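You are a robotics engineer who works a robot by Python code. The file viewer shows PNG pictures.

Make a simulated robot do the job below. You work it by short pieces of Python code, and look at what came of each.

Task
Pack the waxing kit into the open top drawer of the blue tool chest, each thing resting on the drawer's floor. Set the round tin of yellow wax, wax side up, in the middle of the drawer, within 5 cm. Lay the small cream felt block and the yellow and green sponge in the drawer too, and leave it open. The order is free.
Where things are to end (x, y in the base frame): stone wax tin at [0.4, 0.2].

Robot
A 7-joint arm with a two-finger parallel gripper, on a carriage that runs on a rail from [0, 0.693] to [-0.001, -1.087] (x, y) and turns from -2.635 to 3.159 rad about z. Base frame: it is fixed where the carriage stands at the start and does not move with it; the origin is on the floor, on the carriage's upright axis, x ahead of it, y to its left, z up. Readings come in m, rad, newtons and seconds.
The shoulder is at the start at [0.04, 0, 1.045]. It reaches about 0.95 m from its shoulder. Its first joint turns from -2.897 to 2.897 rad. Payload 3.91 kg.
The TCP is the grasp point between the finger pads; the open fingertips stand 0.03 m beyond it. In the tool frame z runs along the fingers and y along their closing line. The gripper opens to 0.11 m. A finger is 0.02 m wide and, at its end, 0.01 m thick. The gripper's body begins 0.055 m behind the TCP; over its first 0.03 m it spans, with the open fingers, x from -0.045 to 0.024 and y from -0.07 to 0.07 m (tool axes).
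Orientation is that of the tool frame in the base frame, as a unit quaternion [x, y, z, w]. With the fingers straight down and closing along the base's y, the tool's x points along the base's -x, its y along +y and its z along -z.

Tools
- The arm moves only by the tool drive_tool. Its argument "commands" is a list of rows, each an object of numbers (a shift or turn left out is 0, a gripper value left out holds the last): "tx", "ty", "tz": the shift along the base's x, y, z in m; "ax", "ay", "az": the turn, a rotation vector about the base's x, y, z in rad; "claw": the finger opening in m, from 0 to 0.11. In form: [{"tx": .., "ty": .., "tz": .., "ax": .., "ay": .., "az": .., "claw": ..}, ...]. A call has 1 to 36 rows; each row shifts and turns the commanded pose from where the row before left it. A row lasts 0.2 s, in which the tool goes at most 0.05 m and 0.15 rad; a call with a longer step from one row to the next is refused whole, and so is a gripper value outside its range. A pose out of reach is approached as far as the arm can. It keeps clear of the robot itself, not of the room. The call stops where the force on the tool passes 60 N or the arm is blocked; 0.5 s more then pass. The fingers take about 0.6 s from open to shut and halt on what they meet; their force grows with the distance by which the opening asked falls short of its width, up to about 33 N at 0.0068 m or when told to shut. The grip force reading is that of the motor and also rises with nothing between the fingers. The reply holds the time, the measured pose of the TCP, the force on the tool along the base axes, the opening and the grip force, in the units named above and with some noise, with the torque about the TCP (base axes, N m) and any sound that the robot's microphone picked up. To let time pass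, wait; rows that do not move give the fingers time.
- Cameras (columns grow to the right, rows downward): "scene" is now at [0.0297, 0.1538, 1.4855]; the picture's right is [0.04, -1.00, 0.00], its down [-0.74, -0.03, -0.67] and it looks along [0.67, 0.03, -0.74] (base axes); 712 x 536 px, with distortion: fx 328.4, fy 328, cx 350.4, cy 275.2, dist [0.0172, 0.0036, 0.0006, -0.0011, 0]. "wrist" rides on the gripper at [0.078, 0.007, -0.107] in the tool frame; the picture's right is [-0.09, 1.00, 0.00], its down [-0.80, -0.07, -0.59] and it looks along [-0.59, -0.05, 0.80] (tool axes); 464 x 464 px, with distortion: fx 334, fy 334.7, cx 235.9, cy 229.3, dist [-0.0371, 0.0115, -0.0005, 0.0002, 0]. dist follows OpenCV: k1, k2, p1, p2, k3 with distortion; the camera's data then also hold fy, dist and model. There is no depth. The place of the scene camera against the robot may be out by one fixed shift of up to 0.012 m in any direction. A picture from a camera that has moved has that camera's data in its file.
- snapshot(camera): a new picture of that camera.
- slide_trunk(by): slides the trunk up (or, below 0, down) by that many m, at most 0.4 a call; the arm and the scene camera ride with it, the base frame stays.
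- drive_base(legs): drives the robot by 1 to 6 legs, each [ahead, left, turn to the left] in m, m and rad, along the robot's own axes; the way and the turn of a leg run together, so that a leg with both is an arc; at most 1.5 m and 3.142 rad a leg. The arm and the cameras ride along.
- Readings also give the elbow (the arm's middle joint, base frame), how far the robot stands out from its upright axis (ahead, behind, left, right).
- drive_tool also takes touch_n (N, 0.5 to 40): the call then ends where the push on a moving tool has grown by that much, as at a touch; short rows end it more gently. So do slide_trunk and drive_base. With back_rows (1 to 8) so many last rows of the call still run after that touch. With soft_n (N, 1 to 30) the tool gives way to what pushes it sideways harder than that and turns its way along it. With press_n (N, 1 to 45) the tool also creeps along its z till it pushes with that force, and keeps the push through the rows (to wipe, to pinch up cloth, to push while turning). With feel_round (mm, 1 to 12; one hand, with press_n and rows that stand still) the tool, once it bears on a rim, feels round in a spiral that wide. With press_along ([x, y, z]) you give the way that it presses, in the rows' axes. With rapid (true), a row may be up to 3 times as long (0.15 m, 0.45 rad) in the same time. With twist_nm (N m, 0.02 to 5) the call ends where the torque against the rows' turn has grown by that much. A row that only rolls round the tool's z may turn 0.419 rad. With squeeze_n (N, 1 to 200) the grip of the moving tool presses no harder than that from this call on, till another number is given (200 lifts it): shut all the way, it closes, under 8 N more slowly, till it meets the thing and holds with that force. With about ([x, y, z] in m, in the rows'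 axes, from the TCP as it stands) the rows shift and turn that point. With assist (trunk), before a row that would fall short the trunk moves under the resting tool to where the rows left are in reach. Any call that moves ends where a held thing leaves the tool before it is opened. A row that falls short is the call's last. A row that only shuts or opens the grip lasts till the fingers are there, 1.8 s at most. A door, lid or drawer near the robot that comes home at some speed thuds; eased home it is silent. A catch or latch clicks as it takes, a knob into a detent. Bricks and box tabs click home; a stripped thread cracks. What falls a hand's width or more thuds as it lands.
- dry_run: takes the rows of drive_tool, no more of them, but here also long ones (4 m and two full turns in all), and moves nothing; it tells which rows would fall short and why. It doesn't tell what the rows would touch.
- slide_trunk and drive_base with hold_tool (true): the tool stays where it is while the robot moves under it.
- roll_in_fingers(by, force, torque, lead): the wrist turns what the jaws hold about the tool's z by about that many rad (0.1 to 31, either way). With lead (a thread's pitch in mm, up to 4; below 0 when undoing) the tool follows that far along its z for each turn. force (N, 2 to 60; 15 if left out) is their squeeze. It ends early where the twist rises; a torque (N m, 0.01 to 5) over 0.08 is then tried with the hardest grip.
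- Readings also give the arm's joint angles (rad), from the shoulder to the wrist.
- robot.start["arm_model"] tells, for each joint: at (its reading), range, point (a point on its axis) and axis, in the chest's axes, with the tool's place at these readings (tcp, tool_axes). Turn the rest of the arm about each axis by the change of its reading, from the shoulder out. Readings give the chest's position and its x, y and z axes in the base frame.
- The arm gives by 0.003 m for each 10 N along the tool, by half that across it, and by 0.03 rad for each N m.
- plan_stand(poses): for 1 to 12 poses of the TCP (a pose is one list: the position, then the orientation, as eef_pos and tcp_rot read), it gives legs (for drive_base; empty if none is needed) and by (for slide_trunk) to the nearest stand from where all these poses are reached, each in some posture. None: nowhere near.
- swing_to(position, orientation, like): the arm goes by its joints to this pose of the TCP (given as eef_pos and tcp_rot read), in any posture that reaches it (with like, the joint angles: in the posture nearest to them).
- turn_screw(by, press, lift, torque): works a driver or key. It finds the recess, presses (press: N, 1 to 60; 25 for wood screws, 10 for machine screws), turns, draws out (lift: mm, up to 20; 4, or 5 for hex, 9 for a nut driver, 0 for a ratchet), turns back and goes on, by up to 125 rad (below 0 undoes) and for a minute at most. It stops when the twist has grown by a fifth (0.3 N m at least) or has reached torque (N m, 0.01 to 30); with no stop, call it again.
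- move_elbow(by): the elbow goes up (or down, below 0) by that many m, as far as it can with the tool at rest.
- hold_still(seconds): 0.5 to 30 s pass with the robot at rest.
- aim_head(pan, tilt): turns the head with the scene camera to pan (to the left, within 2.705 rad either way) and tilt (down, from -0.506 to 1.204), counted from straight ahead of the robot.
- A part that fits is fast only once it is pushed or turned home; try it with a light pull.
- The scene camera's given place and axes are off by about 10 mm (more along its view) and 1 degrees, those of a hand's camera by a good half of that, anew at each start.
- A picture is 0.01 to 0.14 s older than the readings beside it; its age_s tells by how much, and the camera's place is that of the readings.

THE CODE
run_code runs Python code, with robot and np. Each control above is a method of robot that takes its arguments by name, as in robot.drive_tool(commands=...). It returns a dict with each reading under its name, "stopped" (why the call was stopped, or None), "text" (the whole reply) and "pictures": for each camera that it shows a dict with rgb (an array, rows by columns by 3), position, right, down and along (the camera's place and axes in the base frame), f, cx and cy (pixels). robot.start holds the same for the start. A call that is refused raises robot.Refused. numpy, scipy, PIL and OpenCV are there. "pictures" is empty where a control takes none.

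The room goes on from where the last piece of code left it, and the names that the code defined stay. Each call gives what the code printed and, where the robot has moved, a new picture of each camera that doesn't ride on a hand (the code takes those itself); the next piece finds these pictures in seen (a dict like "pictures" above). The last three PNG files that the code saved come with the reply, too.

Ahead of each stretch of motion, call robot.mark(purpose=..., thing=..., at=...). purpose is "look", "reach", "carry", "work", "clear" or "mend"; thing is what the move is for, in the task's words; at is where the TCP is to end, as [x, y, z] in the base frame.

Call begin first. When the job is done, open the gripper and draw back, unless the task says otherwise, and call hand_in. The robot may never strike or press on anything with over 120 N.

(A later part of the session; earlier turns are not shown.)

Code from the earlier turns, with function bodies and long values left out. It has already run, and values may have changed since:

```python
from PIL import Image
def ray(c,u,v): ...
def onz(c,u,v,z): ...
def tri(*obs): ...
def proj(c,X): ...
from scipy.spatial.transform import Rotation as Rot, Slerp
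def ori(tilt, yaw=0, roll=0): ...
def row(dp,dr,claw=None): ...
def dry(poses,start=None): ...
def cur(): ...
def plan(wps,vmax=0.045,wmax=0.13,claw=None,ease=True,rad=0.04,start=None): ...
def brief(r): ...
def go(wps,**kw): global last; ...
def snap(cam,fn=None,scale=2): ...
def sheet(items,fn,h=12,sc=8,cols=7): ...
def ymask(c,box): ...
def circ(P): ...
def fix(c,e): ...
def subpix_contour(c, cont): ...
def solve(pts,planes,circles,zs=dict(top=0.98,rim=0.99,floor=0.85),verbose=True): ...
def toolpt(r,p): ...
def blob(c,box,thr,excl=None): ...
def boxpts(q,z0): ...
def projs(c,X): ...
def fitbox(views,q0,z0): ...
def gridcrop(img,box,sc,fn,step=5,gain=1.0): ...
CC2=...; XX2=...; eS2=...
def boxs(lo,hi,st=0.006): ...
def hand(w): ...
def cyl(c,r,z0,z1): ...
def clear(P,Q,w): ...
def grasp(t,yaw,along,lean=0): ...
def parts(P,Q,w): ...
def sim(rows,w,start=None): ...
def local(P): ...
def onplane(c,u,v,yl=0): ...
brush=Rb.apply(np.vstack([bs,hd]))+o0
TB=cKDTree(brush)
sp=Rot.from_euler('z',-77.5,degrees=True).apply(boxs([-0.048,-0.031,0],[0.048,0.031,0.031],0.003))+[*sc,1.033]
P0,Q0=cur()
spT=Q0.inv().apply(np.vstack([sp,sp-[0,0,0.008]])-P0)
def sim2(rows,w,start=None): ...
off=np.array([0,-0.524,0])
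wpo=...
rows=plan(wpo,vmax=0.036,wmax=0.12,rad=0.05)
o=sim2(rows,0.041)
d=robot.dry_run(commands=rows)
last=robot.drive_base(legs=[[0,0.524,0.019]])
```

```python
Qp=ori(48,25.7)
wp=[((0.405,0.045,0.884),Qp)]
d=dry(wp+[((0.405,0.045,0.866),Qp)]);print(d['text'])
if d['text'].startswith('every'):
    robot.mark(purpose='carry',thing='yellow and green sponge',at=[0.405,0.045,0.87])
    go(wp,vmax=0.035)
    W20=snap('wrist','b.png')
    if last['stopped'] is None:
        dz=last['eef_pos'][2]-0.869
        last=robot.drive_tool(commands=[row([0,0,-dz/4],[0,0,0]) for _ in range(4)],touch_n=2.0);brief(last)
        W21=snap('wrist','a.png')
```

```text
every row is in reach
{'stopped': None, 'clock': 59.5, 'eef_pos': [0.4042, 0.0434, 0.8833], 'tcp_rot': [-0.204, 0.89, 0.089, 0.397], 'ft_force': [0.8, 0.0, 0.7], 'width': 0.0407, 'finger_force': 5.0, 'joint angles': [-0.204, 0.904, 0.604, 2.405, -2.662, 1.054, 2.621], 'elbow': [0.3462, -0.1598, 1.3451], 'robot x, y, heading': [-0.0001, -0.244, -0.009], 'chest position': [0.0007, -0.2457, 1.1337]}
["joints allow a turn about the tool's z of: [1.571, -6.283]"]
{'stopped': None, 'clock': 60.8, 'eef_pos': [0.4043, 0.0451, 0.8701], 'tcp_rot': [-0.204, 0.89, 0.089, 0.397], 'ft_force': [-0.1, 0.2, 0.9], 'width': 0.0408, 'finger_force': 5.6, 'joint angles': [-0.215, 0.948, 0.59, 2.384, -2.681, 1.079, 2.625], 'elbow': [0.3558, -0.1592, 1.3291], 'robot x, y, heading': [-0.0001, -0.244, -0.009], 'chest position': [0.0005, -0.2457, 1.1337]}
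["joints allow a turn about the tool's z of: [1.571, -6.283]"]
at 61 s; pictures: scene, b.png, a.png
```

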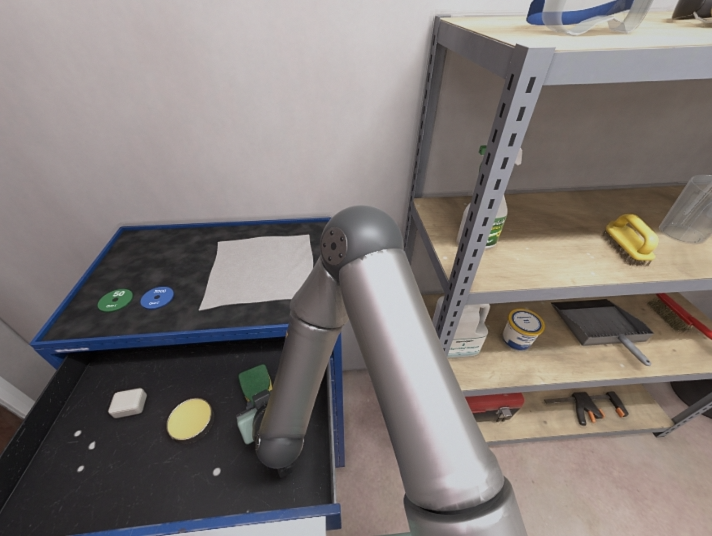

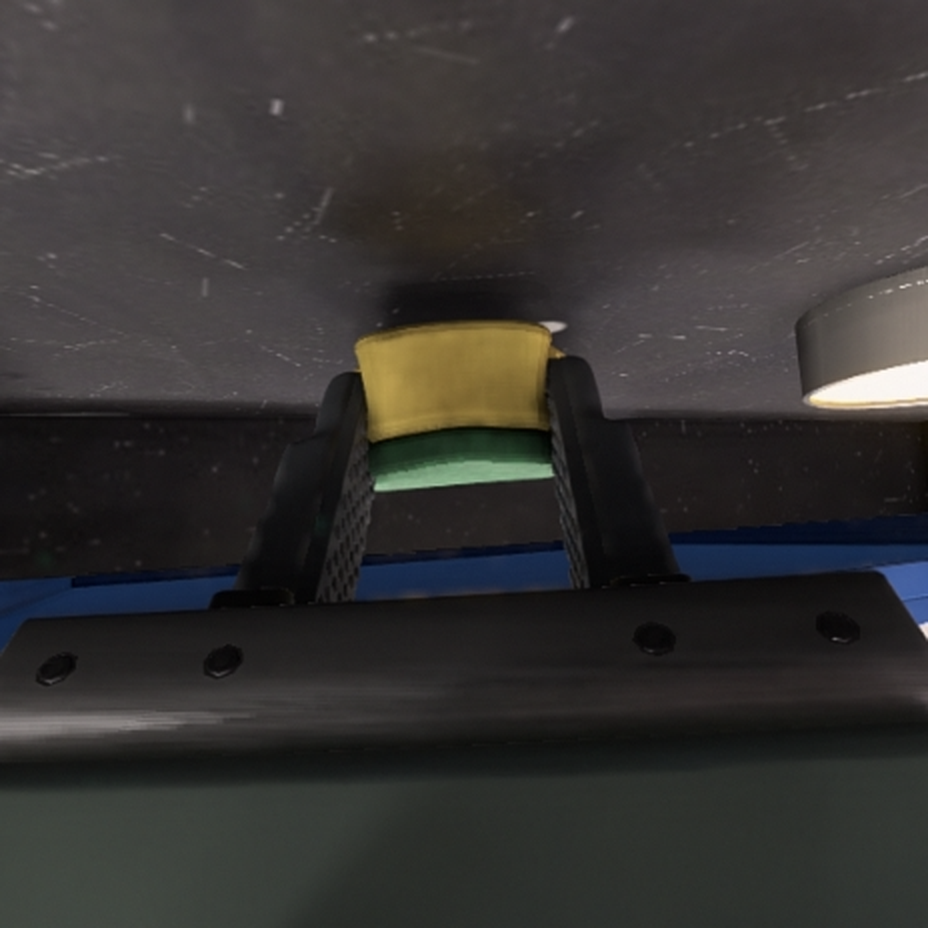

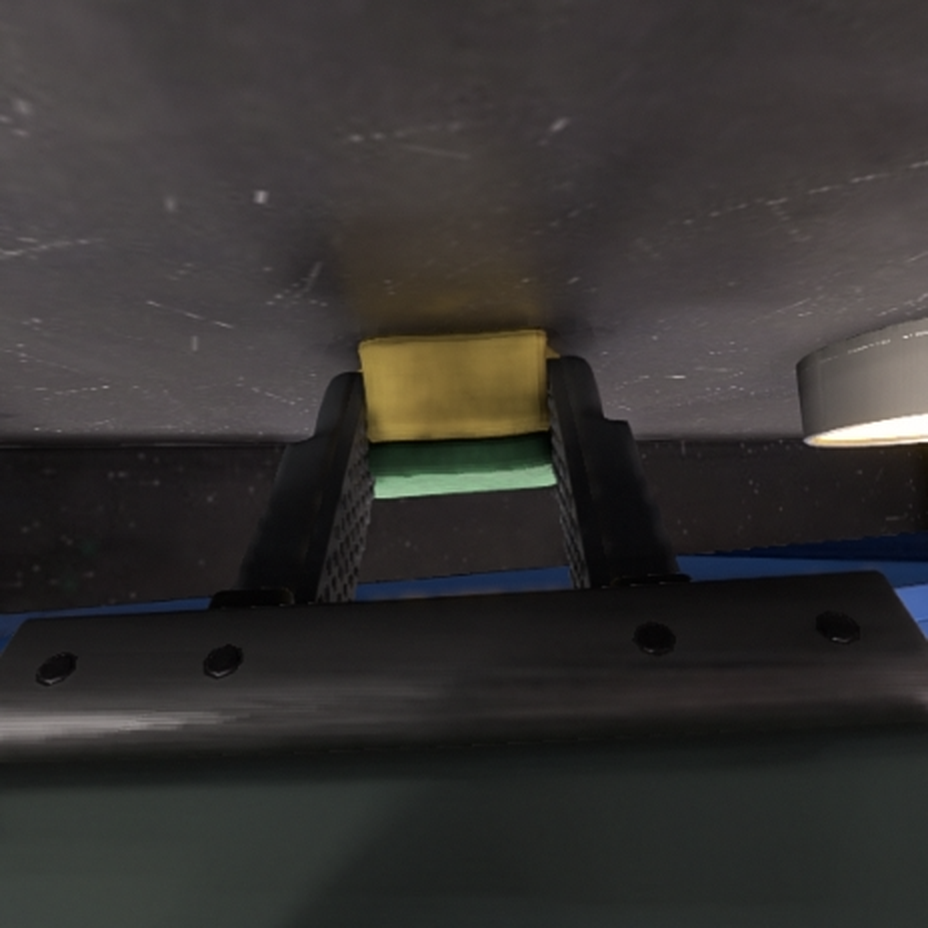

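```python
P0,Q0=cur()
wp=[(P0+[-0.012,-0.006,0.12],ori(48,25.7)),((0.445,-0.07,1.11),ori(46,23))]
d=dry(wp);print(d['text'])
robot.mark(purpose='clear',thing='yellow and green sponge',at=[0.445,-0.07,1.11])
last=robot.drive_tool(commands=[row([0,0,0],[0,0,0],0.088)]);brief(last)
W22=snap('wrist','b.png',1)
if last['width']>0.084 and d['text'].startswith('every'):
    rows=plan(wp,vmax=0.035,rad=0.05)
    for i,r_ in enumerate(rows): r_['claw']=0.088 if i<3 else 0.11
    last=robot.drive_tool(commands=rows);brief(last)
    S9=snap('scene','a.png')
    Image.fromarray(S9['rgb']).crop((0,320,360,536)).resize((1440,864),Image.LANCZOS).save('c.png')
```

```text
every row is in reach
{'stopped': None, 'clock': 61.6, 'eef_pos': [0.4042, 0.045, 0.87], 'tcp_rot': [-0.204, 0.89, 0.089, 0.397], 'ft_force': [0.1, -0.2, 0.0], 'width': 0.0878, 'finger_force': 0.0, 'joint angles': [-0.215, 0.948, 0.59, 2.384, -2.679, 1.079, 2.625], 'elbow': [0.3557, -0.1551, 1.3325], 'robot x, y, heading': [-0.0001, -0.244, -0.009], 'chest position': [0.0005, -0.2457, 1.1337]}
['mean force: [-0.2, -0.25, -0.03]', "joints allow a turn about the tool's z of: [1.571, -6.283]"]
{'stopped': None, 'clock': 64.1, 'eef_pos': [0.4459, -0.07, 1.1092], 'tcp_rot': [-0.183, 0.902, 0.078, 0.383], 'ft_force': [0.0, 0.8, 0.3], 'width': 0.1097, 'finger_force': 0.1, 'joint angles': [0.571, 0.037, 1.004, 2.466, -2.883, 0.154, 2.883], 'elbow': [0.0869, -0.2374, 1.5149], 'robot x, y, heading': [-0.0001, -0.244, -0.009], 'chest position': [-0.0004, -0.2472, 1.1343]}
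["joints allow a turn about the tool's z of: [1.396, -5.76]"]
at 64 s; pictures: scene, b.png, a.png, c.png
```

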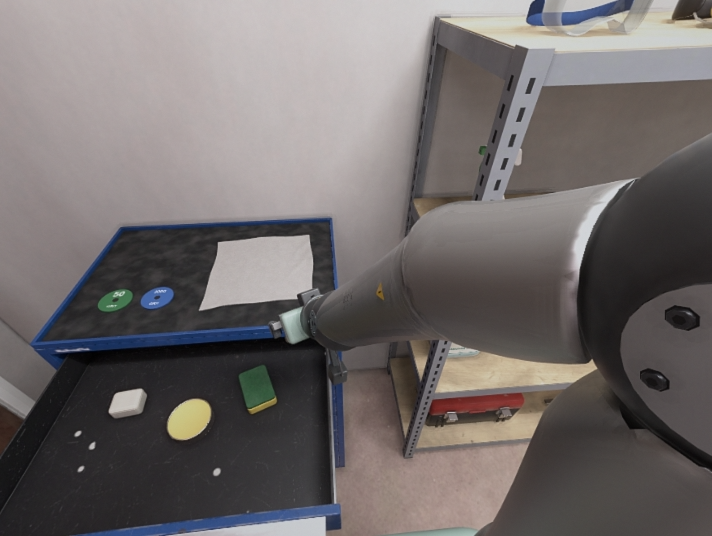

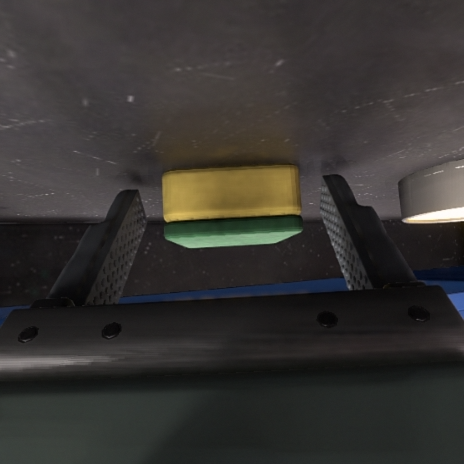

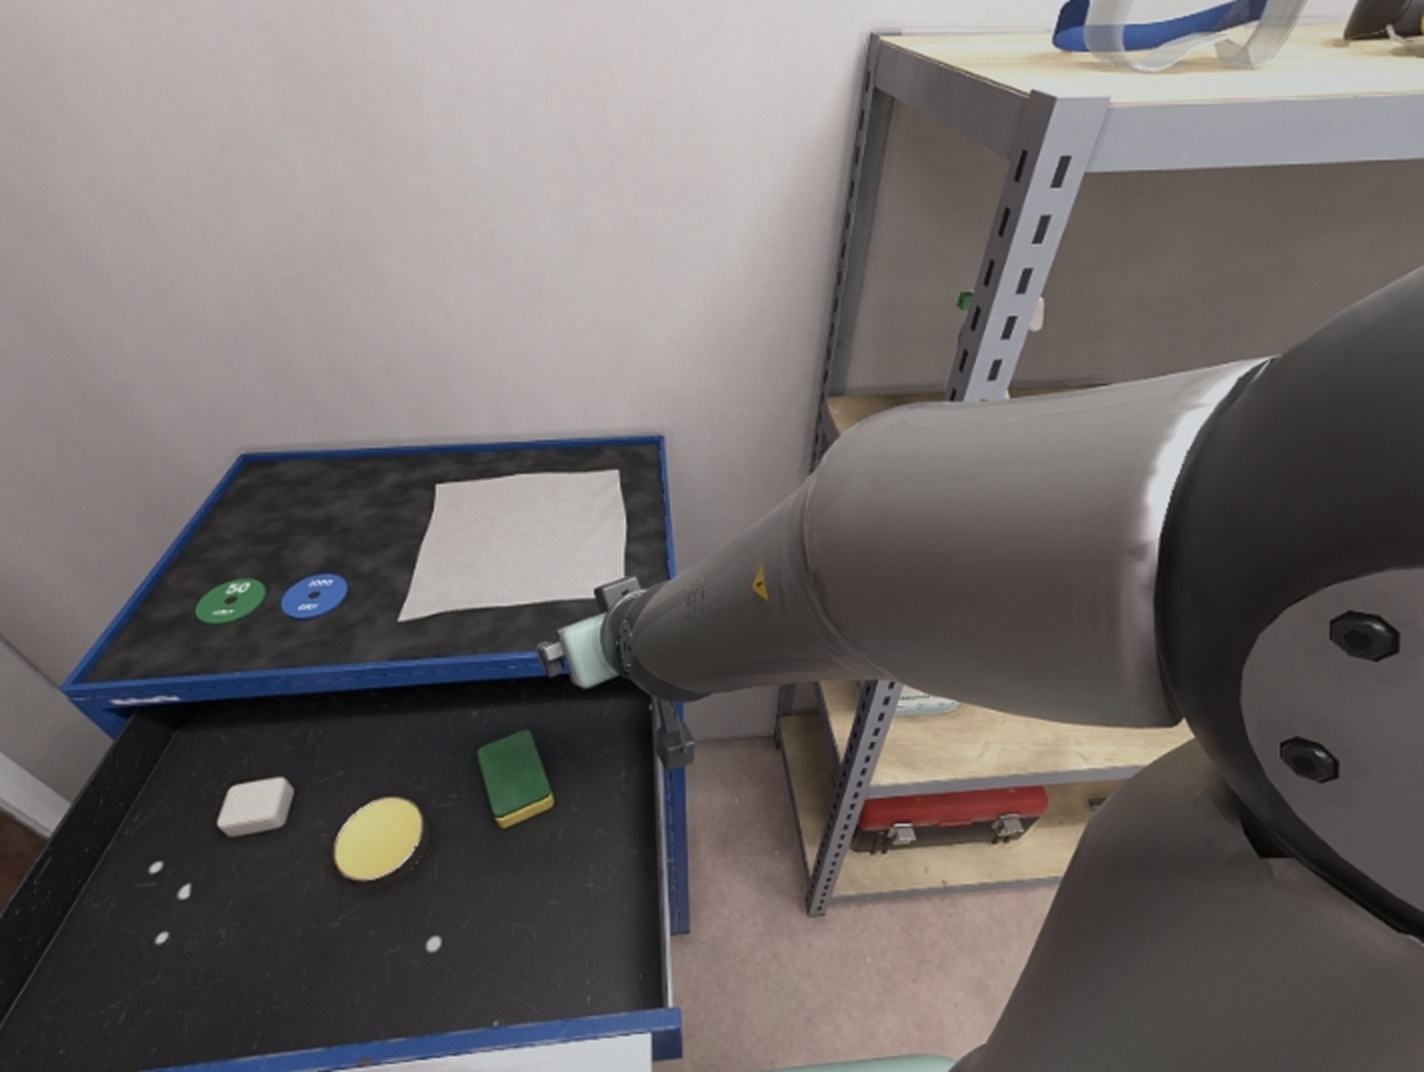

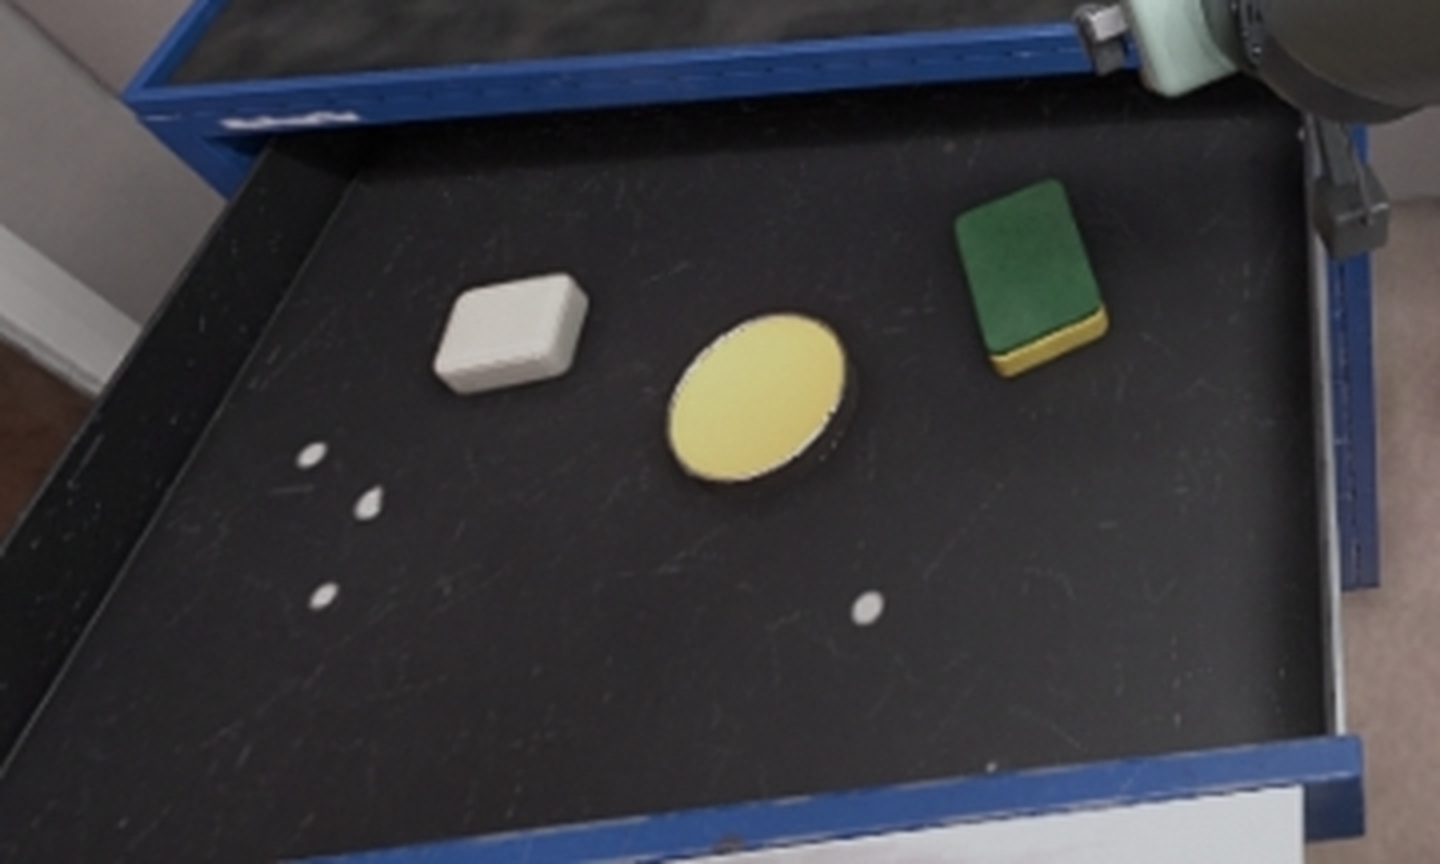

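```python
S9f=fix(S9,eS2)
ct=subpix_contour(S9,ymask(S9,(160,392,220,446)).astype(float))
print('tin',circ(np.array([onz(S9f,u,v,0.862) for u,v in ct])))
print('felt',onz(S9f,127,400,0.875).round(3),'sponge',onz(S9f,256.5,385.5,0.869).round(3))
print('drawer spot B now',onz(S9f,216.4,471.4,0.838).round(3),'before',XX2['B'].round(3))
print('green disc now',onz(S9f,115,300,0.9636).round(3),'before',XX2['green'].round(3))
print('cloth corner now',onz(S9f,199,310,0.9636).round(3),'before',XX2['clFL'].round(3))
print('brush (model projected; seen at u 603..658, v 213..266):',projs(S9f,brush).min(0).round(),projs(S9f,brush).max(0).round())
```

```text
tin (array([0.393 , 0.2059]), np.float64(0.0855))
felt [0.442 0.348 0.875] sponge [0.453 0.069 0.869]
drawer spot B now [0.29  0.134 0.838] before [0.289 0.132 0.838]
green disc now [0.67  0.428 0.964] before [0.671 0.426 0.964]
cloth corner now [0.616 0.21  0.964] before [0.615 0.211 0.963]
brush (model projected; seen at u 603..658, v 213..266): [599. 213.] [657. 268.]
at 64 s; pictures: none, as the robot has not moved
```

Request:
hand_in()

```text
Handed in.
```

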